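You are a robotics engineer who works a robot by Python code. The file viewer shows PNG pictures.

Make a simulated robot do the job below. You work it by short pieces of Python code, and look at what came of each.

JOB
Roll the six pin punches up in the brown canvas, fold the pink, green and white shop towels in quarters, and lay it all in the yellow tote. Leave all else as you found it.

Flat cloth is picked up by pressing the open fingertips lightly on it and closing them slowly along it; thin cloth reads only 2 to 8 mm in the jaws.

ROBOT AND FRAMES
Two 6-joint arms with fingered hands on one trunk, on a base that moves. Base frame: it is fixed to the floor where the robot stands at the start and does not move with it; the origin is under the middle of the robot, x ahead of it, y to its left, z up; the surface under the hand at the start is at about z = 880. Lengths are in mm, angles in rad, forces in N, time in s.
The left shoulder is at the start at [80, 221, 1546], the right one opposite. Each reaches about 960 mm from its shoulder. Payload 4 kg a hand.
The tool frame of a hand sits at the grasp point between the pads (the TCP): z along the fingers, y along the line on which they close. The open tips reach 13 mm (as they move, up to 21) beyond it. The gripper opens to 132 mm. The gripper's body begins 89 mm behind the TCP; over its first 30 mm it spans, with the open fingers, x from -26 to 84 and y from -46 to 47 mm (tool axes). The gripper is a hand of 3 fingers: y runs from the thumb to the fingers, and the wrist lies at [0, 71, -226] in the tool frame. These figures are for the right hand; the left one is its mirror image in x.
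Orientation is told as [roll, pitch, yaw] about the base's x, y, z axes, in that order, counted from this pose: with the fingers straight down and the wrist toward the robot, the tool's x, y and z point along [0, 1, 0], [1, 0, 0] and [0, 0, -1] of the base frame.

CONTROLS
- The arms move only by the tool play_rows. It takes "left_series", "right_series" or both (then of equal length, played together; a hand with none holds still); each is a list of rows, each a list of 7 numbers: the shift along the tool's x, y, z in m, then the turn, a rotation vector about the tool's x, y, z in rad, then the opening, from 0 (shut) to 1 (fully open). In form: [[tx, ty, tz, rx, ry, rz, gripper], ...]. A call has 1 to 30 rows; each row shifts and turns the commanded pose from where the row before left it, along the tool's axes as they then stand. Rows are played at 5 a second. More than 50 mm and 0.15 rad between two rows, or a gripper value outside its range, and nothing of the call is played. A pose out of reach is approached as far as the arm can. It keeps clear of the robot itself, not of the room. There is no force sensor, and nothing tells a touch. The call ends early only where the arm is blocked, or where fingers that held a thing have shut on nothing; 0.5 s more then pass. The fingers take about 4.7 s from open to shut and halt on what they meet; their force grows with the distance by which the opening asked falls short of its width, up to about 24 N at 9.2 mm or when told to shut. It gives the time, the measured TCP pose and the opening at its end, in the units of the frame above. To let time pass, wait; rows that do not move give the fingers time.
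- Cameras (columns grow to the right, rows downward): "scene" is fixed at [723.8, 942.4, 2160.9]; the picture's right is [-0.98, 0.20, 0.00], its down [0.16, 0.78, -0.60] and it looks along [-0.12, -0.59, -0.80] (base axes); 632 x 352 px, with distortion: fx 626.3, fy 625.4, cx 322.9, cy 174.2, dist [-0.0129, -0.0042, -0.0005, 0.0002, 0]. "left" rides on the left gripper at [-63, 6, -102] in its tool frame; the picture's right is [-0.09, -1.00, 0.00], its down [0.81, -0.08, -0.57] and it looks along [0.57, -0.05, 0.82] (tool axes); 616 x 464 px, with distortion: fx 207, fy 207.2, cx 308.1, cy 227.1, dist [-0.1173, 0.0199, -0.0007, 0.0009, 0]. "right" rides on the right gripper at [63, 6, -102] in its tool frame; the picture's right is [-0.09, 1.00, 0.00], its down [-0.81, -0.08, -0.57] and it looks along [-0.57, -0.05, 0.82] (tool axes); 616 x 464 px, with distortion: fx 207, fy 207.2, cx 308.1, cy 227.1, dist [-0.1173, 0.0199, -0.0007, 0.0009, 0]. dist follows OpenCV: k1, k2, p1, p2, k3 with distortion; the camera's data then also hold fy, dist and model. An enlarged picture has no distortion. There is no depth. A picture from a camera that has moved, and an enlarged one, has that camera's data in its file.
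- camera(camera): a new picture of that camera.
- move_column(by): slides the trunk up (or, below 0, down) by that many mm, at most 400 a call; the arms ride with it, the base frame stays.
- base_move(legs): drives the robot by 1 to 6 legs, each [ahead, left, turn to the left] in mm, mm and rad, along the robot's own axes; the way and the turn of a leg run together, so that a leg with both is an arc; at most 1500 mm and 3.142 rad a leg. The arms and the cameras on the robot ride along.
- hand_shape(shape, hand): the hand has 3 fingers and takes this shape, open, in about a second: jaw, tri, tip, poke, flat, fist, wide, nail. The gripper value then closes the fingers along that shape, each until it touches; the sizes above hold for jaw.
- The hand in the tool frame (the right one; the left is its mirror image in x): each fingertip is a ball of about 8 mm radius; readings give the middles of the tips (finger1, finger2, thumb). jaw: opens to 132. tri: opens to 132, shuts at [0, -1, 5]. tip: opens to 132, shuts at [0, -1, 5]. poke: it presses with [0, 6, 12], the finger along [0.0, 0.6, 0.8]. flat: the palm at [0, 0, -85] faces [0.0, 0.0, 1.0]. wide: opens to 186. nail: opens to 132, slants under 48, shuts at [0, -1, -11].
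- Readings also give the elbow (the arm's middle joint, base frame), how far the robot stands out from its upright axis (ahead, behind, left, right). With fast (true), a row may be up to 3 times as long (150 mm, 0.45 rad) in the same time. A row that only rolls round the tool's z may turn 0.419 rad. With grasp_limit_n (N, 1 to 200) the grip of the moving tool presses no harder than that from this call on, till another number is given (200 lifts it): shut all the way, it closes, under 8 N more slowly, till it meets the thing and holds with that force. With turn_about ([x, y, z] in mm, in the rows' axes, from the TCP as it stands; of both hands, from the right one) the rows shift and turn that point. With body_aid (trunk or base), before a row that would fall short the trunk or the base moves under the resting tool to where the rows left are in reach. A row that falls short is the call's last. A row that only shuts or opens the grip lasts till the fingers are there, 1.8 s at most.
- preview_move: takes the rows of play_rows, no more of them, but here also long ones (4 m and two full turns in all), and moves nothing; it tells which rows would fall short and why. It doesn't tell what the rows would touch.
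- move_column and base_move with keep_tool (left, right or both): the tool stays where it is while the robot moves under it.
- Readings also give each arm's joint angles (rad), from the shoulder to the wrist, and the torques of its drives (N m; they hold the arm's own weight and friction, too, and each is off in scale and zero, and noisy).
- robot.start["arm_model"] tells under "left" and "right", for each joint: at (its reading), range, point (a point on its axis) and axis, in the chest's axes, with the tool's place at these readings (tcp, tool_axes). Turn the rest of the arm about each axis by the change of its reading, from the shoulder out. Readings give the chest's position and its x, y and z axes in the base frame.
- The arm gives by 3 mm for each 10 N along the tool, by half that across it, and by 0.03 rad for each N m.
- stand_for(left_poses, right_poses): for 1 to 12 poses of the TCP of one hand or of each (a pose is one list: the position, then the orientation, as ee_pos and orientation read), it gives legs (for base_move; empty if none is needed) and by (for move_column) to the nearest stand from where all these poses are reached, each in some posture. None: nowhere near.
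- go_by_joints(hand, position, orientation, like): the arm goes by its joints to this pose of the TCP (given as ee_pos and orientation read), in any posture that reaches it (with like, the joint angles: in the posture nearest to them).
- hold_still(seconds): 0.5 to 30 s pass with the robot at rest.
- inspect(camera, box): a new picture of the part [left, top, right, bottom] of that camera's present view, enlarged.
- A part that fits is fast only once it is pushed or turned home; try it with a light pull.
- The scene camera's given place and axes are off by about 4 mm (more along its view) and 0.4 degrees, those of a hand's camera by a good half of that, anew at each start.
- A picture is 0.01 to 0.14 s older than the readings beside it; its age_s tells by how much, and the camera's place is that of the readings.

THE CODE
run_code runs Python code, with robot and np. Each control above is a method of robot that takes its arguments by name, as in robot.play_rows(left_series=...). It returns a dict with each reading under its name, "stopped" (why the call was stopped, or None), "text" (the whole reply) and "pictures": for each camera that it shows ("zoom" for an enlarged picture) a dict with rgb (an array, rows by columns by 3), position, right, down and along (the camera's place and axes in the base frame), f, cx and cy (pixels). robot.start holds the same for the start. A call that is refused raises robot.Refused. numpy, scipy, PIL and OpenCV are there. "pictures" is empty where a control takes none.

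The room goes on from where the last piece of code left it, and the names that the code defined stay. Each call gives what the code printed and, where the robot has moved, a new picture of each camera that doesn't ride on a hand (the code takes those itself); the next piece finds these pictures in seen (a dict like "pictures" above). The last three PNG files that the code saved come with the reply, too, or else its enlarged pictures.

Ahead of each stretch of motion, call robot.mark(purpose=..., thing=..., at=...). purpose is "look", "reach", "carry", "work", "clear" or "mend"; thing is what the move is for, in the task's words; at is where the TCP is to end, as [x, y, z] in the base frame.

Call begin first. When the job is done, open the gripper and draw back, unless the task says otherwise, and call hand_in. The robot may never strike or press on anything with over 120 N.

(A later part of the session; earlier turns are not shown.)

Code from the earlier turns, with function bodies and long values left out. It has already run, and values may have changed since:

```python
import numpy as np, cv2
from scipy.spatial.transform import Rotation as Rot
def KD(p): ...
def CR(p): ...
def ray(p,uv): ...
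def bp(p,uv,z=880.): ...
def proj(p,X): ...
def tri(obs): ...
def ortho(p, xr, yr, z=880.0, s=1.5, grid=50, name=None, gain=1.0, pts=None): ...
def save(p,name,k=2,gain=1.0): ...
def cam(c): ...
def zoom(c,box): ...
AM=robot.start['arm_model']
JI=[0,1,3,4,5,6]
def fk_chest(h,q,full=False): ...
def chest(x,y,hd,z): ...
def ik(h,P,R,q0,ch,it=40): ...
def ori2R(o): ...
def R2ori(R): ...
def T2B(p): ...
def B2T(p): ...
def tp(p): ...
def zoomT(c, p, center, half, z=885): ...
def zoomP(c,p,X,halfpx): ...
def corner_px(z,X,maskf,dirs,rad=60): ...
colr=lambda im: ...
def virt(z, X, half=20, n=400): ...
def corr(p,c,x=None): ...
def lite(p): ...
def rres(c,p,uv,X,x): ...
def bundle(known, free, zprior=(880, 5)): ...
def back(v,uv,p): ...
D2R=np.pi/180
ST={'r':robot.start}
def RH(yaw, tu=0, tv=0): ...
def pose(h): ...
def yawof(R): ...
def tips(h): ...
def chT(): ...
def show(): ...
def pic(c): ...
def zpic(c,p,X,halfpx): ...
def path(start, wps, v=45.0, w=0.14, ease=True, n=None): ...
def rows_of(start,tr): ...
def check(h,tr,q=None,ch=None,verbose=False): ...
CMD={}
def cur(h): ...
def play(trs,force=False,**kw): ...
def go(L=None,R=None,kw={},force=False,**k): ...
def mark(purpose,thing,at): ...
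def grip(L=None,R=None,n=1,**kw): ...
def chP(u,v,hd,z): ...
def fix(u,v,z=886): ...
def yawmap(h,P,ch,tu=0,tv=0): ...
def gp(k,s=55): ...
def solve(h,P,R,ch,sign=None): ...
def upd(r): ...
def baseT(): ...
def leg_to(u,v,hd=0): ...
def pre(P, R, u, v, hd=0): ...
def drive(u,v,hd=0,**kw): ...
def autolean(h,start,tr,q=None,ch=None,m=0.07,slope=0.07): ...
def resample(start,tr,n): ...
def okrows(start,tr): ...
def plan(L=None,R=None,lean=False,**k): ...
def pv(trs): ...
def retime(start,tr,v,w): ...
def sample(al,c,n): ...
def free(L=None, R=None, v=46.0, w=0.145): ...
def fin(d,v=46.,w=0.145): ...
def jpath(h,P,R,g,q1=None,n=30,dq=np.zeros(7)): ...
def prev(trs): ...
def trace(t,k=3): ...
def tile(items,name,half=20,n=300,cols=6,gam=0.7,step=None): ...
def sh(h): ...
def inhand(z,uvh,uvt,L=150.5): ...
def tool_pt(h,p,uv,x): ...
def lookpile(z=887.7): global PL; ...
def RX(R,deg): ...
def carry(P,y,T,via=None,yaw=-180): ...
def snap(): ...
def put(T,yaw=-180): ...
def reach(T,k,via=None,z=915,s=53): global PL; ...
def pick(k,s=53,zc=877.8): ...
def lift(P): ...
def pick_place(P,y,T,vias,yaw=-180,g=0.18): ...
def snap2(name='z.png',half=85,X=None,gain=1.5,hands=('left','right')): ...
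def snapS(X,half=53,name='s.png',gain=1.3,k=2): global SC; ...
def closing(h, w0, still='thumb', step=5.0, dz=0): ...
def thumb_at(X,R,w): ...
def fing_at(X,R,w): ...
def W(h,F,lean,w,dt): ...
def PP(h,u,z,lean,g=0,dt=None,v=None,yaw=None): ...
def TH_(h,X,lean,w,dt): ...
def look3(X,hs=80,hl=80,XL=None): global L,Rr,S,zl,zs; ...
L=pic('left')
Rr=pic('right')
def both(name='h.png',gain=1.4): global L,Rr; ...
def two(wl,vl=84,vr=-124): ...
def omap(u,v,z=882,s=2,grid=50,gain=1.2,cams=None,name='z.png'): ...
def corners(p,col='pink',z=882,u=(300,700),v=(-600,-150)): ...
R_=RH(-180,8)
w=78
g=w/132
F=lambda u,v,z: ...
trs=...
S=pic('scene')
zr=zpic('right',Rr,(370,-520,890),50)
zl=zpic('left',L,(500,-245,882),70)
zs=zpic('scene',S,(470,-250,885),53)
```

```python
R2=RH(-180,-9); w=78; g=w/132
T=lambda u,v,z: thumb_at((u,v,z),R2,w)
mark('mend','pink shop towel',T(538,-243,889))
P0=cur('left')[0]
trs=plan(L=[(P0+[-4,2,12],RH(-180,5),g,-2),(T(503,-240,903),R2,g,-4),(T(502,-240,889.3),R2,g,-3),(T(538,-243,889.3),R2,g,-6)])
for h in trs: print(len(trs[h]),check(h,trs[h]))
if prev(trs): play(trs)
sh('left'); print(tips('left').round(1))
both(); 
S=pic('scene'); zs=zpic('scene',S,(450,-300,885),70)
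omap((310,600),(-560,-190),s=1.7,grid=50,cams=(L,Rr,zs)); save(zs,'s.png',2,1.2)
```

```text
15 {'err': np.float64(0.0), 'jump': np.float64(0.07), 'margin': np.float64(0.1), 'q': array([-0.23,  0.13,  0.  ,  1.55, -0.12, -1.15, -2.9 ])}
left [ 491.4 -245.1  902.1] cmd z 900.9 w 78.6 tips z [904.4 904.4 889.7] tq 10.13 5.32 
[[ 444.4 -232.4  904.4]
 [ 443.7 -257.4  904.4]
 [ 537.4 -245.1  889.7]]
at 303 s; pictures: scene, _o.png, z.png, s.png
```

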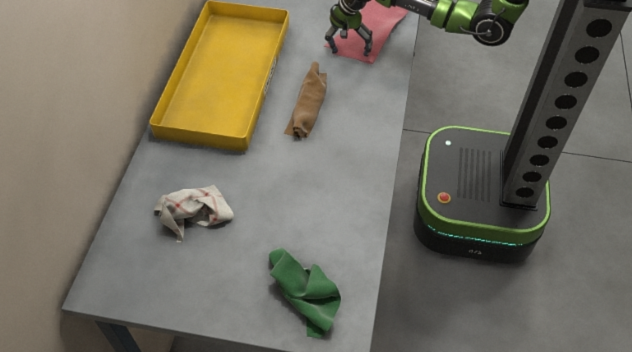

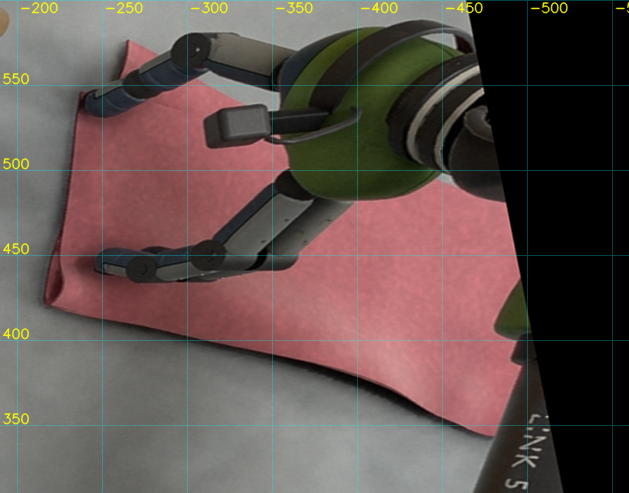

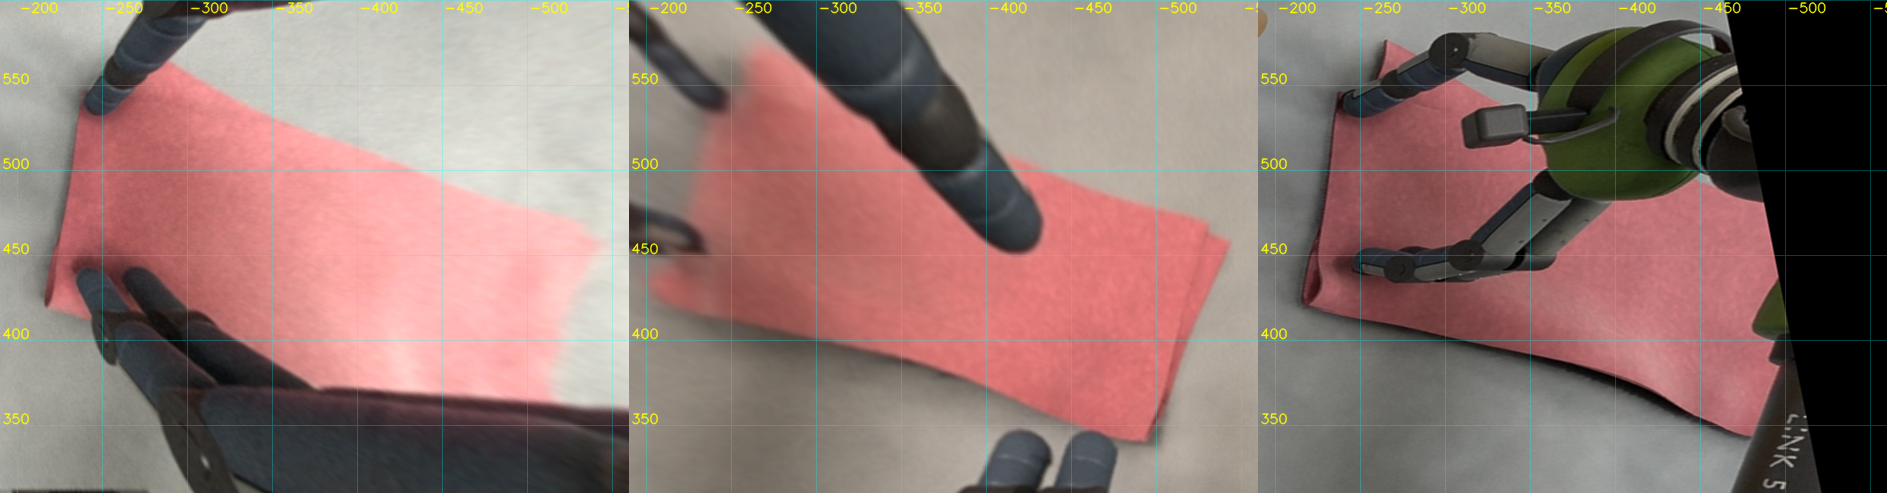

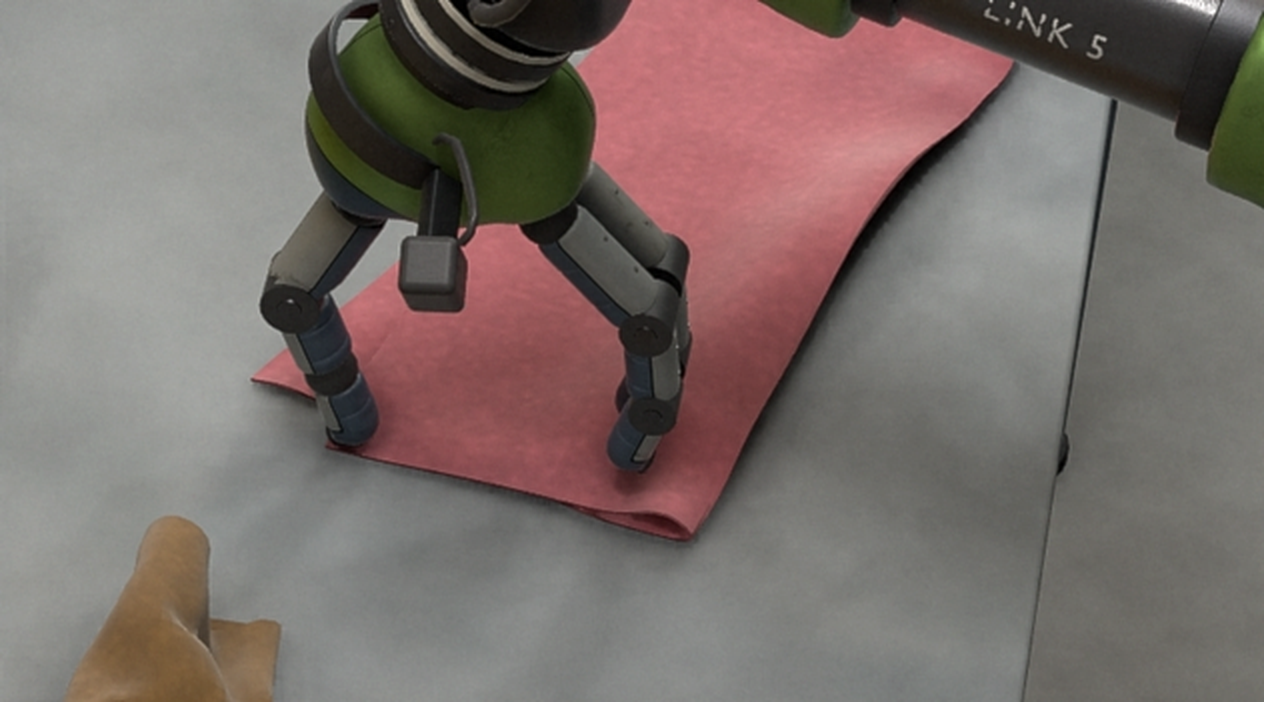

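```python
ch=chT()
def reach(h,P,R,q0=None,ch=None):
    q0=np.array(ST['r'][h+'_joint angles'] if q0 is None else q0,float); ch=ch or chT()
    q,e=ik(h,P,R,q0,ch,it=80); rg=np.array(AM[h]['range'])
    return q.round(2),round(e,1),round(np.minimum(q-rg[:,0],rg[:,1]-q)[JI].min(),2)
for P,R in [((418,-469,894),RH(74)),((430,-450,1100),RH(120)),((450,-420,1285),RH(180)),((450,-420,1285),RH(180,20))]: print('R',P,reach('right',P,R))
for P,R in [((450,-340,1025),RH(-180,0,-80)),((450,-260,1025),RH(-180,0,-80)),((450,-300,1200),RH(-180,0,-40)),((450,-300,1330),RH(-180,0,0)),((450,-300,1330),RH(-180,30,0))]: print('L',P,reach('left',P,R))
for P,R in [((450,-340,1025),RH(180,0,80)),((450,-420,1025),RH(180,0,80))]: print('R',P,reach('right',P,R))
zr=zpic('right',Rr,(410,-490,885),130); ortho(Rr,(310,520),(-570,-380),z=884,s=4,grid=20,name='z.png',gain=1.2)
```

```text
R (418, -469, 894) (array([-0.43,  0.15,  0.  ,  1.48, -0.58, -2.01, -1.01]), np.float64(29.8), np.float64(0.0))
R (430, -450, 1100) (array([-0.51,  0.21,  0.  ,  2.03, -0.82, -2.01, -2.05]), np.float64(30.7), np.float64(0.0))
R (450, -420, 1285) (array([-0.46,  0.55,  0.  ,  2.25, -0.35, -2.01, -2.97]), np.float64(68.6), np.float64(0.0))
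R (450, -420, 1285) (array([-0.56,  0.35,  0.  ,  2.45, -0.5 , -1.8 , -2.96]), np.float64(0.0), np.float64(0.04))
L (450, -340, 1025) (array([ 0.08, -0.08,  0.  ,  1.59,  1.46, -0.95, -3.  ]), np.float64(93.8), np.float64(0.0))
L (450, -260, 1025) (array([ 0.3 , -0.04,  0.  ,  1.54,  1.46, -1.17, -3.  ]), np.float64(106.4), np.float64(0.0))
L (450, -300, 1200) (array([-0.03,  0.14,  0.  ,  2.29,  0.5 , -1.6 , -2.62]), np.float64(0.0), np.float64(0.27))
L (450, -300, 1330) (array([-0.43,  0.68,  0.  ,  2.26, -0.34, -2.01, -3.  ]), np.float64(135.7), np.float64(0.0))
L (450, -300, 1330) (array([-0.58,  0.37,  0.  ,  2.55, -0.53, -1.73, -3.  ]), np.float64(6.3), np.float64(0.0))
R (450, -340, 1025) (array([-0.07, -0.1 ,  0.  ,  1.6 ,  1.44, -0.79, -3.  ]), np.float64(82.1), np.float64(0.0))
R (450, -420, 1025) (array([ 0.17, -0.09,  0.  ,  1.59,  1.45, -1.02, -3.  ]), np.float64(96.4), np.float64(0.0))
at 303 s; pictures: z.png
```

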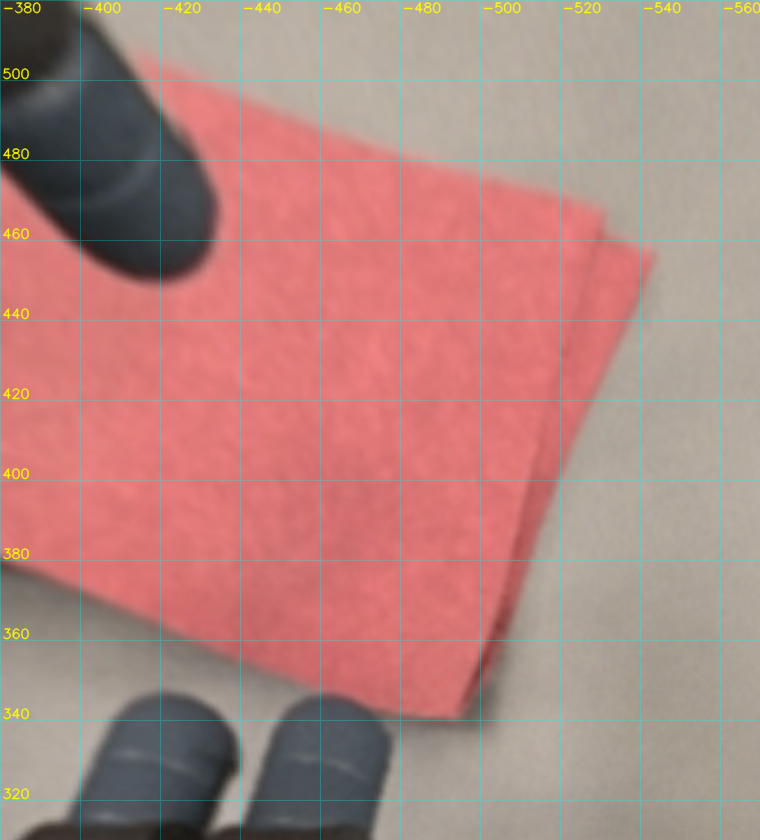

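```python
def RD(az,lean,roll=0):
    return Rot.from_euler('z',az*D2R).as_matrix()@RH(0,lean,0)@Rot.from_euler('z',roll*D2R).as_matrix()
Q0=[np.array(x,float) for x in [(0,0.2,0,1.6,0,-1.0,0),(0,0.2,0,1.6,0.8,-1.0,-0.8),(0,0.2,0,1.6,-0.8,-1.0,0.8),(0,0.2,0,1.6,0.8,-1.4,1.2),(0,0.2,0,1.6,-0.8,-1.4,-1.2)]]
def best(h,P,R,ch=None):
    out=[reach(h,P,R,q,ch) for q in Q0]; out.sort(key=lambda o:(o[1]>1,o[0][5]>0,-o[2])); return out[0]
for h,P,R,n in [('right',(418,-469,894),RH(-106),'pinch'),('right',(480,-420,1285),RD(30,80),'hold'),('right',(520,-420,1285),RD(25,70),'hold'),
  ('left',(450,-340,1020),RD(-60,80,-90),'air'),('left',(480,-340,1020),RD(-45,70,-90),'air'),('left',(500,-300,1330),RD(-20,80),'hang'),('left',(500,-300,1330),RD(-20,65),'hang'),
  ('right',(500,-340,1020),RD(45,75,90),'air'),('right',(500,-340,1020),RD(80,75,90),'air'),('right',(500,-340,1020),RD(0,75,90),'air'),
  ('left',(400,-230,1200),RD(0,70),'drape'),('left',(540,-230,1030),RD(0,55),'drape'),('left',(370,-230,900),RD(0,50),'end'),('left',(370,-230,900),RD(0,40),'end'),('left',(370,-230,900),RD(0,30),'end'),('left',(370,-230,900),RD(0,15),'end'),('left',(500,-230,895),RD(0,0),'end'),
  ('left',(400,-365,895),RH(90,8),'f2'),('right',(490,-365,895),RH(-90,-8),'f2')]:
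    print(h,n,P,*best(h,P,R))
```

```text
right pinch (418, -469, 894) [-0.14 -0.06  0.    1.72  0.64 -1.38  1.96] 0.0 0.63
right hold (480, -420, 1285) [-0.24  0.02  0.    2.54  0.18 -1.88 -0.16] 0.0 0.02
right hold (520, -420, 1285) [-0.28  0.24  0.    2.41  0.09 -2.01 -0.08] 67.0 0.0
left air (450, -340, 1020) [ 0.09 -0.03  0.    1.51  1.41 -1.84 -0.01] 0.0 0.17
left air (480, -340, 1020) [ 0.01 -0.1   0.    1.7   1.31 -1.55  0.27] 0.0 0.46
left hang (500, -300, 1330) [-0.3   0.18  0.    2.55  0.04 -2.01 -0.02] 14.6 0.0
left hang (500, -300, 1330) [-0.3   0.41  0.    2.55  0.04 -2.01 -0.01] 273.3 0.0
right air (500, -340, 1020) [-0.12 -0.06  0.    1.61  1.37 -1.37  0.19] 0.0 0.63
right air (500, -340, 1020) [-0.04  0.32  0.    1.12  1.28 -2.01 -0.07] 9.0 0.0
right air (500, -340, 1020) [-0.63 -0.21  0.    1.75  0.41 -0.19  1.33] 0.0 0.81
left drape (400, -230, 1200) [-0.45 -0.32  0.    2.57 -0.22 -1.85  0.32] 66.9 0.0
left drape (540, -230, 1030) [-0.24 -0.01  0.    1.95 -0.06 -1.69  0.21] 0.0 0.31
left end (370, -230, 900) [-0.39 -0.43  0.    1.97 -0.06 -1.39  0.39] 0.0 0.59
left end (370, -230, 900) [-0.34 -0.34  0.    1.97  0.   -1.63  0.33] 0.0 0.38
left end (370, -230, 900) [-0.3  -0.24  0.    1.93  0.05 -1.86  0.3 ] 0.0 0.15
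left end (370, -230, 900) [-0.25 -0.08  0.    1.8   0.12 -2.01  0.28] 72.7 0.0
left end (500, -230, 895) [-0.16  0.46  0.    1.05  0.12 -2.01  0.19] 103.4 0.0
left f2 (400, -365, 895) [-0.43 -0.05  0.    1.71  0.61 -1.28  1.87] 0.0 0.73
right f2 (490, -365, 895) [-0.3   0.34  0.    1.21  0.7  -1.47  1.89] 0.0 0.54
at 303 s; pictures: none, as the robot has not moved
```

```python
PS=[('right',(418,-469,894),RH(-106)),('right',(500,-420,1285),RD(28,90)),('left',(470,-340,1020),RD(-55,75,-90)),('left',(520,-300,1325),RD(-20,90)),
    ('right',(520,-340,1020),RD(45,75,90)),('right',(520,-340,1020),RD(70,75,90)),('left',(420,-230,1200),RD(0,85)),('left',(560,-230,1030),RD(0,60)),('left',(370,-230,900),RD(0,50)),('left',(400,-365,895),RH(90,8)),('right',(500,-365,895),RH(-90,-8))]
for bu in(-38,-90):
  for cz in(1501,1560,1620,1680):
    ch=chP(bu,-365,0,cz); o=[best(h,P,R,ch) for h,P,R in PS]
    print(bu,cz,[ (float(x[2]) if x[1]<1 else -float(x[1])) for x in o])
print(robot.start.get('text','')[:1500])
```

```text
-38 1501 [0.62, 0.08, 0.28, 0.06, 0.62, 0.13, 0.0, 0.44, 0.58, 0.73, 0.54]
-38 1560 [0.76, 0.18, 0.31, 0.14, 0.65, 0.19, 0.14, 0.61, 0.75, 0.88, 0.7]
-38 1620 [0.9, 0.31, 0.36, 0.25, 0.68, 0.3, 0.31, 0.78, 0.81, 1.02, 0.36]
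-38 1680 [0.96, 0.45, 0.43, 0.38, 0.52, -57.0, 0.49, 0.96, 0.9, 0.96, -65.0]
-90 1501 [0.63, 0.22, 0.29, 0.2, 0.61, 0.15, 0.1, 0.46, 0.59, 0.72, 0.61]
-90 1560 [0.77, 0.31, 0.33, 0.28, 0.64, 0.24, 0.23, 0.63, 0.75, 0.86, 0.42]
-90 1620 [0.92, 0.43, 0.38, 0.38, 0.68, -44.4, 0.39, 0.81, 0.93, 1.01, -52.8]
-90 1680 [0.7, 0.57, -14.1, 0.5, -23.9, -97.6, 0.57, 1.0, 1.02, 0.73, -95.3]
time: 0.0
left_ee_pos: [303.5, 721.4, 1020.9]
left_orientation: [0.0, 0.002, 0.0]
left_grip_width: 131.8
left_shape: jaw
left_fingertips: [[-11.6, 73.7, 5.2], [12.2, 73.8, 5.0], [-0.2, -74.3, 4.3]]
left_joint angles: [1.044, 0.567, 0.0, 1.11, -0.651, -1.984, -1.218]
left_joint torques: [-0.21, 17.64, -0.73, 6.17, -0.41, -0.13, -0.05]
left_elbow: [198.0, 423.0, 1250.0]
right_ee_pos: [668.6, -238.2, 1022.1]
right_orientation: [0.0, 0.002, 0.002]
right_grip_width: 131.8
right_shape: jaw
right_fingertips: [[12.5, 74.3, 4.5], [-12.9, 73.6, 5.3], [0.5, -74.8, 3.9]]
right_joint angles: [0.03, 0.99, 0.0, 0.332, -0.019, -2.016, -0.033]
right_joint torques: [1.02, 22.5, -1.19, 6.0, 0.14, -0.57, -0.23]
right_elbow: [414.0, -231.0, 1371.0]
trunk travel left (down, up): [-798.0, 42.0]
robot x, y, heading: [1.0, -0.1, 0.003]
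stands out: [800.0, 290.0, 770.0, 290.0]
chest position: [4.7, 2.0, 1545.5]
chest axes: [[1.0, 0.0, -0.003], [0.0, 1.0, -0.0013], [0.003, 0.0013, 1.0]]
at 303 s; pictures: none, as the robot has not moved
```

```python
mark('mend','pink shop towel',(418,-469,930))
upd(robot.move_column(by=65)); CMD.clear(); show()
def lowest(h,tr):
    pts=np.array([[x,y,z] for x in(-28,28) for y,z in((-60,13),(60,13),(-70,-50),(70,-50))]+[[s*84*(1 if h=='right' else -1),y,-102] for s in(1,) for y in(-20,20)]+[[0,120,-226],[50,71,-226],[-50,71,-226]])
    return min((P+pts@R.T)[:,2].min() for P,R,g in tr).round(0)
PR=np.array((418,-469,935.)); RRt=RH(-106)@Rot.from_euler('x',0).as_matrix()
PL=np.array((400,-170,1030.)); RL=RD(-55,75,-90)
qR=best('right',PR,RRt)[0]; qL=best('left',PL,RL)[0]; print(qR,qL)
qR=ik('right',PR,RRt,qR,chT())[0]; qL=ik('left',PL,RL,qL,chT())[0]
tR=jpath('right',PR,RRt,60/132,q1=qR); tL=jpath('left',PL,RL,0.3,q1=qL)
trs=fin({'left':tL,'right':tR})
for h in trs: print(len(trs[h]),check(h,trs[h]),lowest(h,trs[h])); trace(trs[h])
print(prev(trs))
```

```text
left [ 492.9 -245.   964.9] yaw 179.9 z [-0.16 -0.   -0.99] w 78.1 q [-0.24  0.12  0.    1.56 -0.13 -1.16 -2.89]
right [ 345.4 -492.6 1048.5] yaw 179.9 z [ 0.38 -0.   -0.93] w 46.2 q [-0.56 -0.56  0.    2.25 -0.72 -0.82 -2.31]
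t 304.4 base [ -38. -365.] 0.011 chest z 1566.1 stopped None
[-0.14 -0.06  0.    1.65  0.65 -1.32  1.92] [ 0.59 -0.03  0.    1.41  1.17 -2.01 -0.22]
37 {'err': np.float64(102.2), 'jump': np.float64(0.09), 'margin': np.float64(0.0), 'q': array([ 0.59, -0.03,  0.  ,  1.41,  1.17, -2.01, -0.22])} 908.0
[(485, -248, 961), (467, -256, 956), (454, -265, 957), (448, -272, 964), (447, -274, 975), (451, -270, 987), (456, -261, 998), (462, -246, 1008), (466, -227, 1015), (466, -204, 1019), (461, -181, 1021), (449, -159, 1021), (400, -170, 1030)]
37 {'err': np.float64(0.0), 'jump': np.float64(0.12), 'margin': np.float64(0.34), 'q': array([-0.14, -0.06,  0.  ,  1.65,  0.65, -1.32,  1.92])} 910.0
[(345, -480, 1042), (350, -442, 1031), (364, -411, 1033), (387, -393, 1040), (416, -388, 1049), (445, -397, 1052), (471, -417, 1047), (489, -443, 1032), (495, -467, 1009), (489, -485, 982), (471, -493, 957), (446, -487, 939), (418, -469, 935)]
left hand would fall short: row 19 (row 19: joint 5 at its end (1 is at the shoulder); short by 41.0 mm and 0.192 rad; the last pose is in reach with the trunk moved by -450.0 mm; with body_aid the robot looks for a place from which the rows are in reach)
left fingertips at the last pose, as now bent (base frame): [[351.0, -307.0, 1042.0], [350.0, -301.0, 1019.0], [257.0, -324.0, 1030.0]]
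right fingertips at the last pose, as now bent (base frame): [[198.0, -623.0, 931.0], [179.0, -608.0, 931.0]
False
at 304 s; pictures: scene
```

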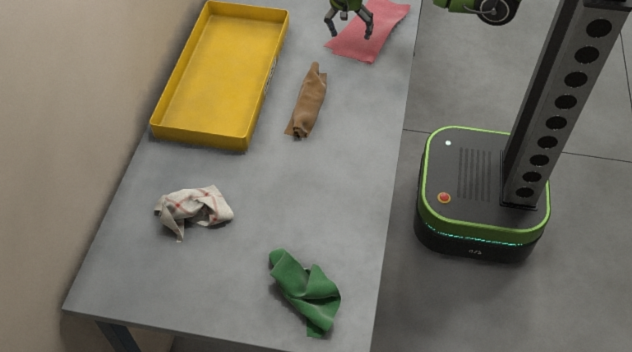

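```python
def qfor(h,P,R):
    q=best(h,P,R)[0]; q,e=ik(h,P,R,q,chT()); assert e<1,(h,e); return q
def gap(trs):
    def pts(h,P,R):
        s=1 if h=='right' else -1
        c=np.array([[0,0,-20],[0,50,-40],[0,-50,-40],[0,0,-110],[s*60,0,-102],[0,35,-170],[0,71,-226]]); r=np.array([25,30,25,50,28,45,55])
        return P+c@R.T,r
    m=1e9
    for a,b in zip(trs['left'],trs['right']):
        A,ra=pts('left',a[0],a[1]); B,rb=pts('right',b[0],b[1])
        m=min(m,(np.linalg.norm(A[:,None]-B[None],axis=2)-ra[:,None]-rb[None]).min())
    return round(m)
PL=np.array((440,-190,1040.)); RL=RD(-32,72,-90)
tR=jpath('right',PR,RRt,60/132,q1=qfor('right',PR,RRt),dq=[-0.1,0,0,0,0,0,0]); tL=jpath('left',PL,RL,0.3,q1=qfor('left',PL,RL),dq=[0.2,0,0,0.05,0,0,0])
trs=fin({'left':tL,'right':tR})
for h in trs: print(len(trs[h]),check(h,trs[h]),lowest(h,trs[h])); trace(trs[h])
print(gap(trs),prev(trs))
```

```text
37 {'err': np.float64(0.0), 'jump': np.float64(0.09), 'margin': np.float64(0.17), 'q': array([ 0.46, -0.22,  0.  ,  1.66,  1.31, -1.72,  0.03])} 926.0
[(489, -242, 964), (479, -237, 964), (475, -234, 971), (475, -231, 984), (478, -227, 999), (483, -218, 1017), (489, -207, 1033), (492, -193, 1047), (492, -180, 1056), (488, -170, 1058), (478, -167, 1056), (462, -173, 1048), (440, -190, 1040)]
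37 {'err': np.float64(0.0), 'jump': np.float64(0.12), 'margin': np.float64(0.34), 'q': array([-0.14, -0.06,  0.  ,  1.65,  0.65, -1.32,  1.92])} 910.0
[(344, -476, 1041), (344, -429, 1031), (354, -390, 1033), (373, -365, 1041), (400, -355, 1050), (429, -361, 1052), (456, -379, 1046), (475, -404, 1030), (483, -432, 1006), (478, -455, 979), (463, -470, 955), (441, -474, 938), (418, -469, 935)]
102 True
at 304 s; pictures: scene
```

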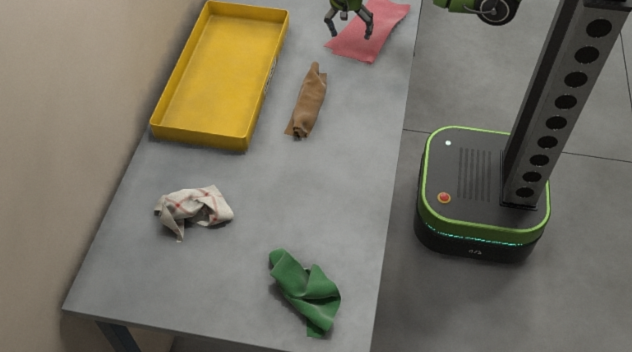

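```python
mark('mend','pink shop towel',(418,-469,894))
Rp=RX(RRt,-0.8); g=60/132
ext=path((PR,RRt,g),[((418,-469,902),Rp,g,-3),((418,-469,893.8),Rp,g,-2)])
trs2={'right':trs['right']+ext,'left':trs['left']+[trs['left'][-1]]*len(ext)}
play(trs2); sh('right'); print(tips('right').round(1))
both()
```

```text
right [ 417.1 -466.8  896. ] cmd z 893.8 w 59.0 tips z [891.6 891.1 891.3] tq 6.16 5.52 
[[ 418.5 -505.7  891.6]
 [ 394.9 -499.9  891.1]
 [ 428.2 -430.6  891.3]]
at 315 s; pictures: scene, h.png
```

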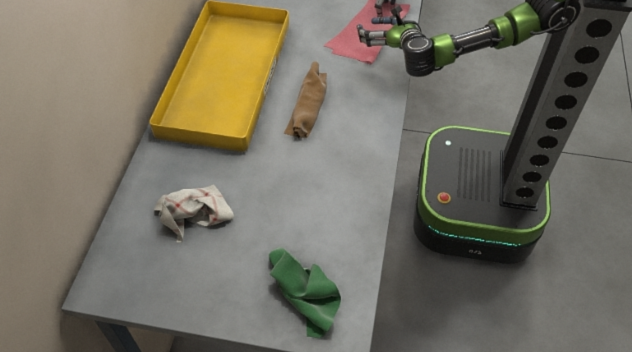

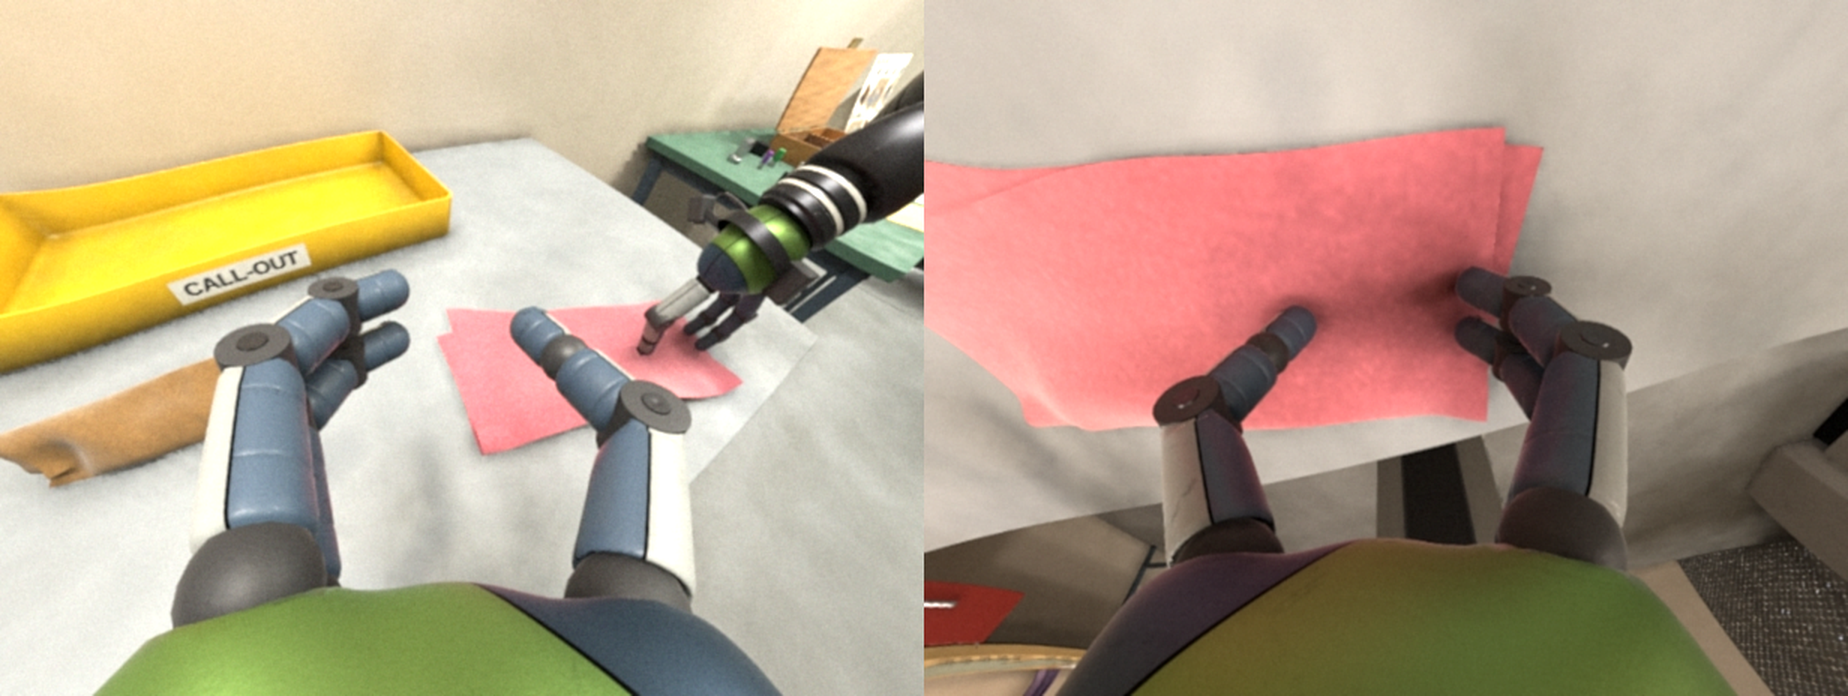

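```python
mark('mend','pink shop towel',(418,-469,894))
P0=pic('right')
cl=closing('right',60,None,step=4.5)
play({'right':cl[:7]},force=True); sh('right'); P1=pic('right'); print(tips('right').round(1))
play({'right':cl[7:]},force=True); sh('right'); P2=pic('right'); print(tips('right').round(1))
omap((320,600),(-560,-200),s=1.7,grid=50,cams=(P0,P1,P2))
snap2('h.png',half=110,X=(418,-469,890))
```

```text
right [ 417.2 -466.8  895.2] cmd z 893.8 w 21.8 tips z [891.4 891.3 892.1] tq 6.59 5.99 
[[ 424.6 -486.5  891.4]
 [ 400.8 -479.7  891.3]
 [ 421.9 -451.6  892.1]]
right [ 417.1 -466.9  895.1] cmd z 893.8 w 11.0 tips z [892.9 893.  895.4] tq 6.77 6.94 
[[ 426.1 -477.2  892.9]
 [ 403.3 -471.3  893. ]
 [ 417.9 -462.1  895.4]]
at 319 s; pictures: scene, _o.png, z.png, h.png
```

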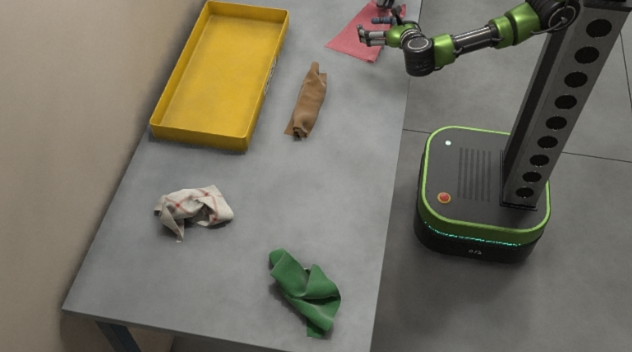

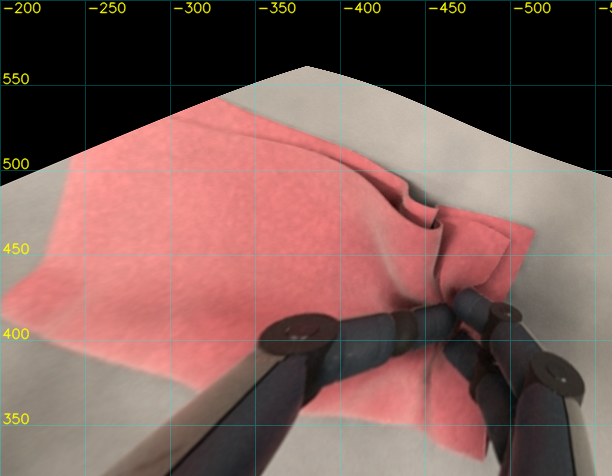

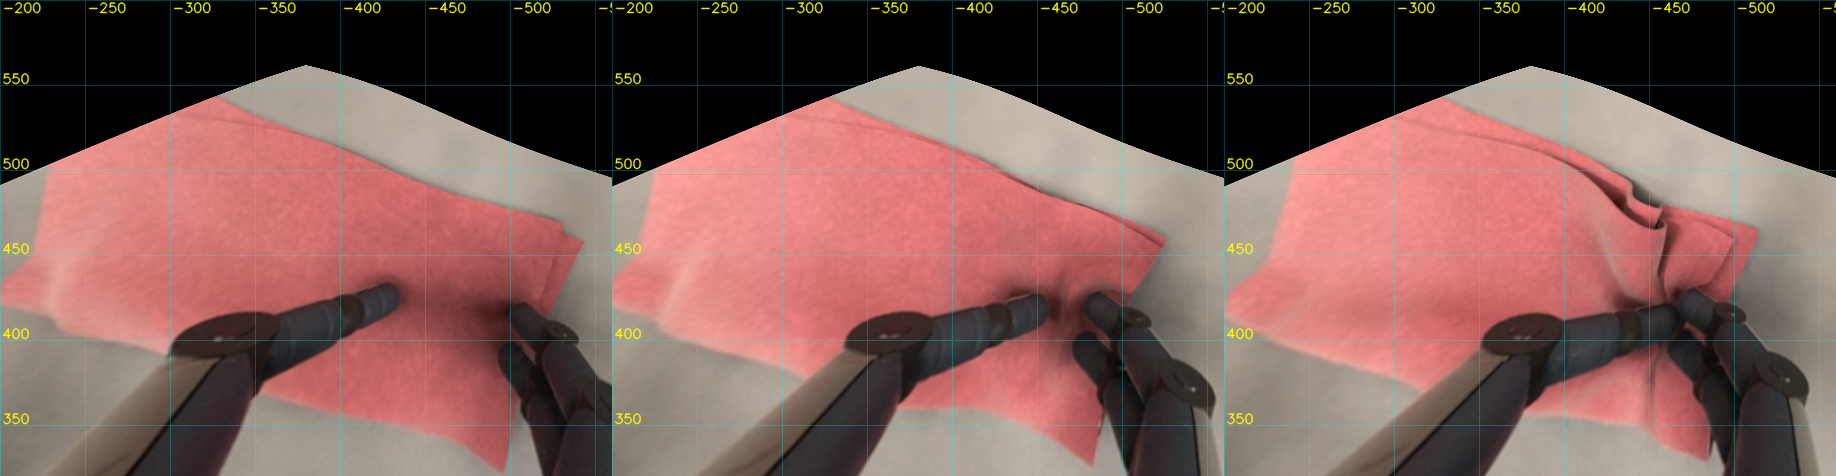

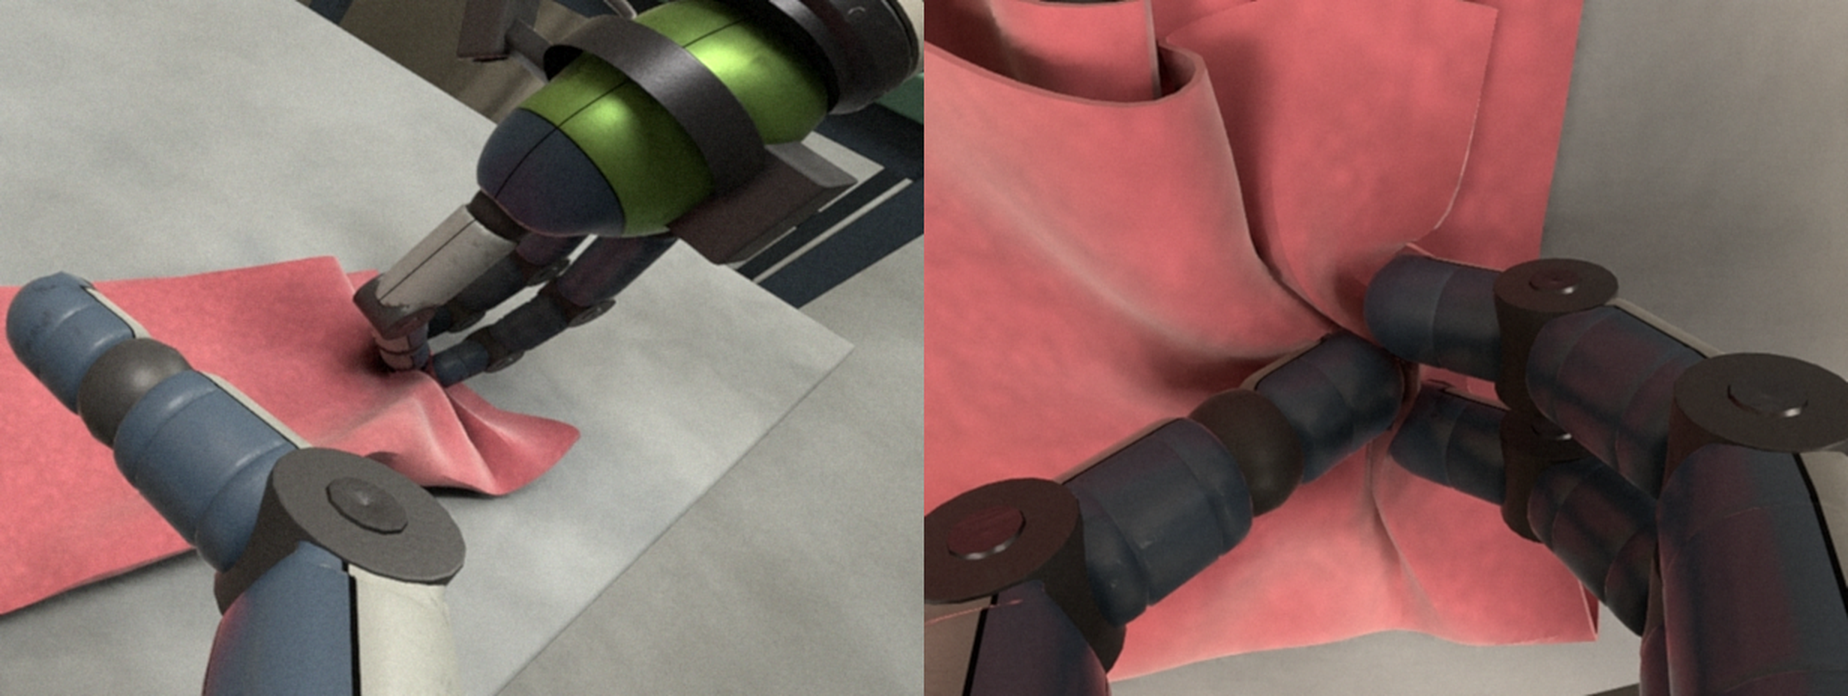

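```python
mark('mend','pink shop towel',(422,-462,940))
go(R=[((422,-462,940),RH(-104,2),0,-6)]); sh('right')
snap2('h.png',half=110,X=(420,-462,915))
```

```text
right [ 421.1 -460.4  940.8] cmd z 940.0 w 9.4 tips z [938.8 937.9 940.3] tq 7.1 7.55
at 321 s; pictures: scene, h.png
```

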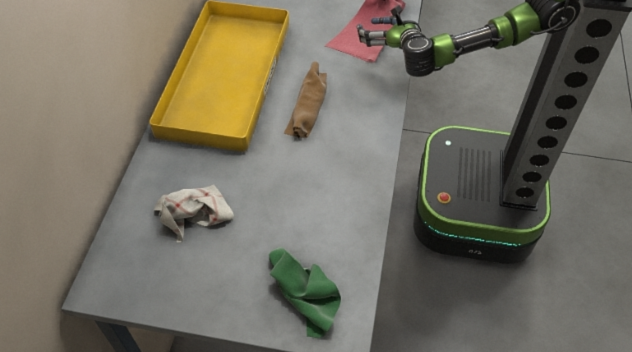

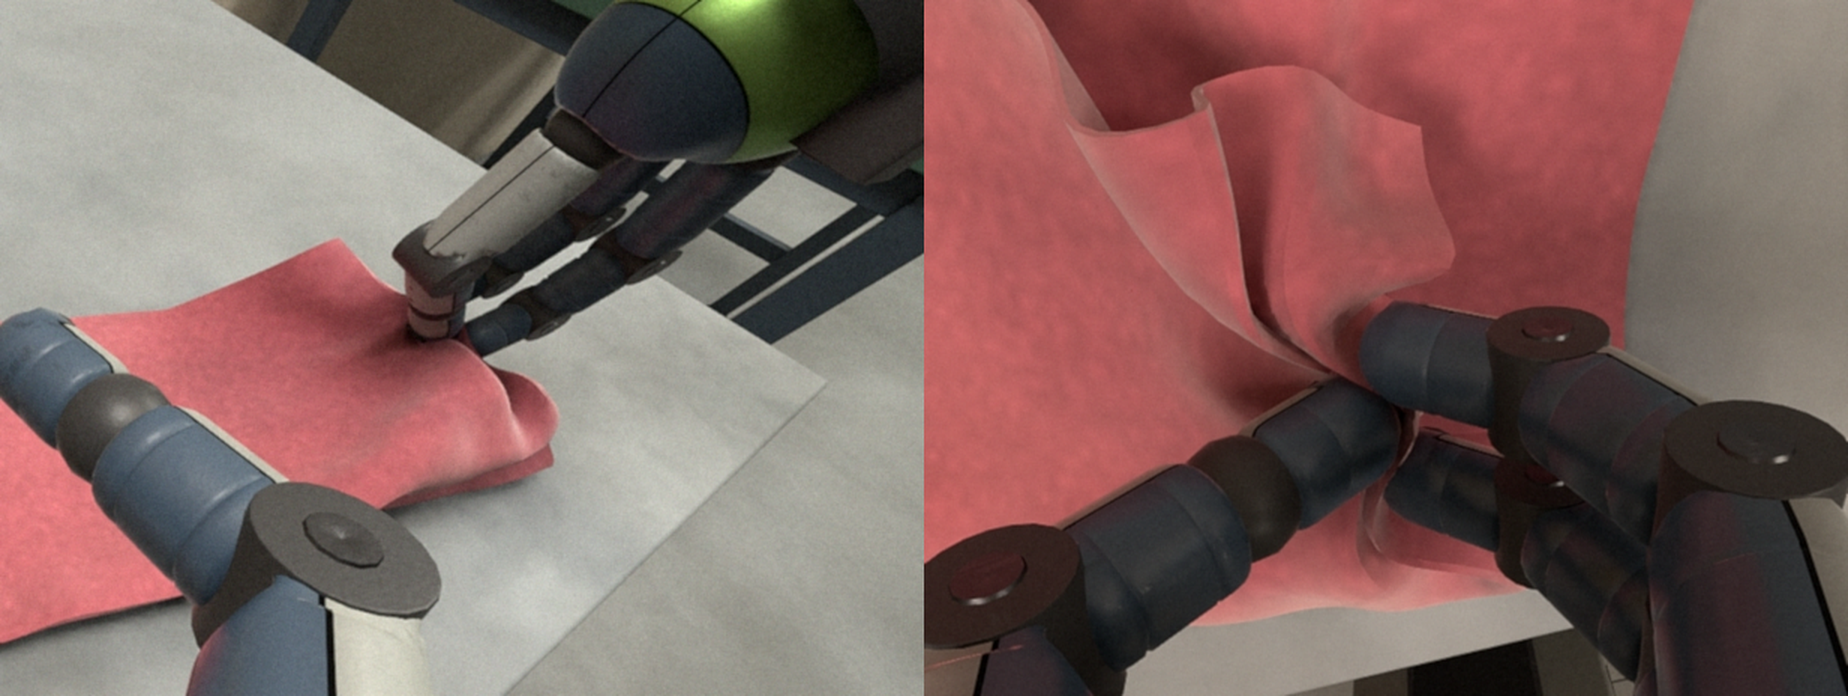

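```python
PH=np.array((500,-430,1310.)); RHold=RD(20,88)
trs=plan(R=[((445,-440,1080),RD(-35,40,40),0,30),(PH,RHold,0,30)])
print(len(trs['right']),check('right',trs['right'],verbose=False)); 
tR=jpath('right',PH,RHold,0,q1=qfor('right',PH,RHold)); t2=fin({'right':tR},v=30); print(len(t2['right']),check('right',t2['right'])); trace(t2['right'],2)
print([round(yawof(a[1])) for a in t2['right']],[a[1][2,2].round(2) for a in t2['right']])
```

```text
18 {'err': np.float64(0.0), 'jump': np.float64(0.18), 'margin': np.float64(0.12), 'q': array([-0.31, -0.15,  0.  ,  2.45,  0.02, -1.46, -0.02])}
17 {'err': np.float64(0.0), 'jump': np.float64(0.12), 'margin': np.float64(0.12), 'q': array([-0.31, -0.15,  0.  ,  2.45,  0.02, -1.46, -0.02])}
[(437, -467, 953), (466, -475, 985), (492, -478, 1024), (512, -476, 1069), (526, -471, 1118), (532, -463, 1168), (529, -452, 1219), (518, -441, 1267), (500, -430, 1310)]
[-99, -94, -89, -85, -80, -77, -73, -70, -67, -64, -61, -59, -56, -54, -50, -42, 20] [np.float64(-0.99), np.float64(-0.97), np.float64(-0.93), np.float64(-0.89), np.float64(-0.84), np.float64(-0.77), np.float64(-0.71), np.float64(-0.63), np.float64(-0.55), np.float64(-0.48), np.float64(-0.4), np.float64(-0.32), np.float64(-0.25), np.float64(-0.18), np.float64(-0.12), np.float64(-0.07), np.float64(-0.03)]
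at 321 s; pictures: none, as the robot has not moved
```

```python
mark('mend','pink shop towel',PH)
if prev(t2): play(t2)
upd(robot.hold_still(seconds=0.5))
sh('right')
both(); snapS((500,-400,1020),70)
```

```text
right [ 500.5 -428.8 1311.3] cmd z 1310.0 w 8.5 tips z [1316.8 1317.9 1305.8] tq 4.18 7.09
at 328 s; pictures: scene, h.png, s.png
```

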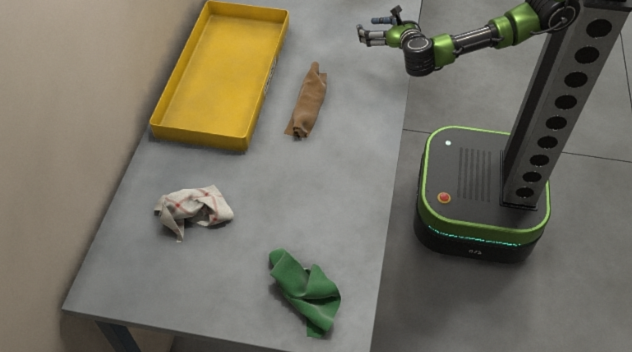

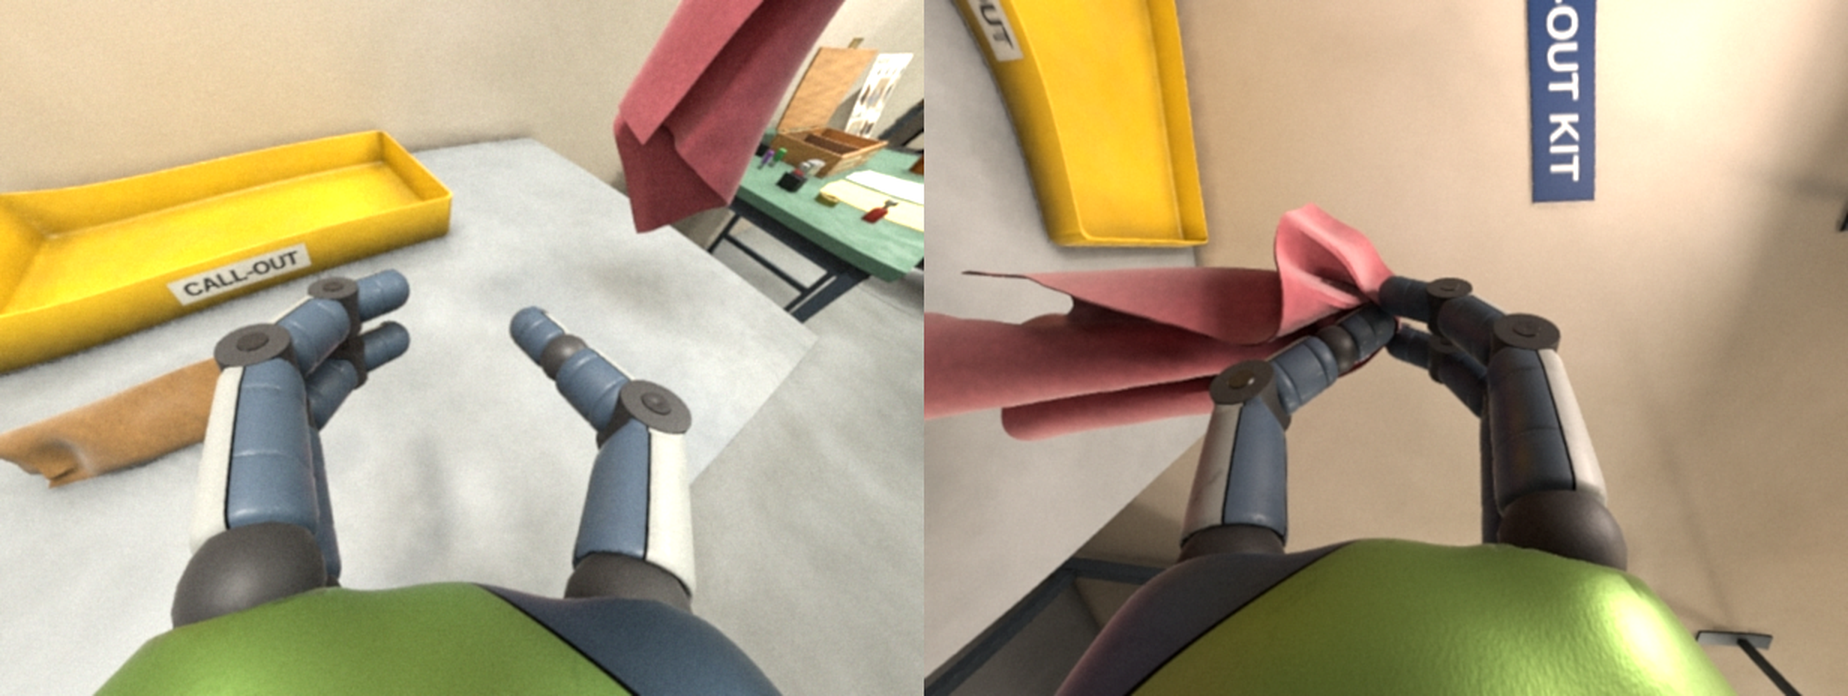

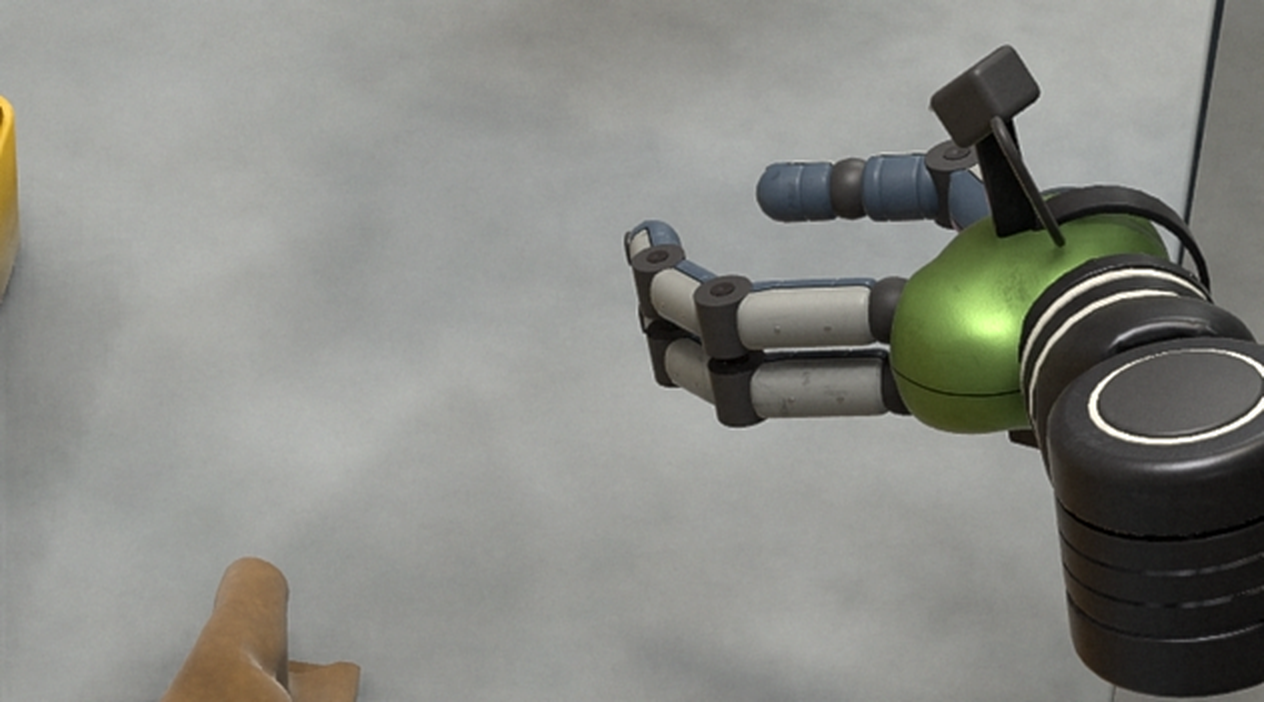

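```python
def zbox(c,p,uv,half):
    X=np.array(p['position'])+ray(p,uv)[0]*300
    return zpic(c,p,X,half)
print(tri([(L,(640/1.5,145/1.5)),(Rr,(38/1.5,272/1.5))]))
zl=zbox('left',L,(450,105),80); save(zl,'z.png',2,1.7)
zr=zbox('right',Rr,(80,215),105); save(zr,'z3.png',2,1.5)
```

```text
(array([ 513.74284115, -383.90744475, 1063.81824094]), [np.float64(0.09604929623259319), np.float64(0.0960492962322619)])
at 328 s; pictures: z.png, z3.png
```

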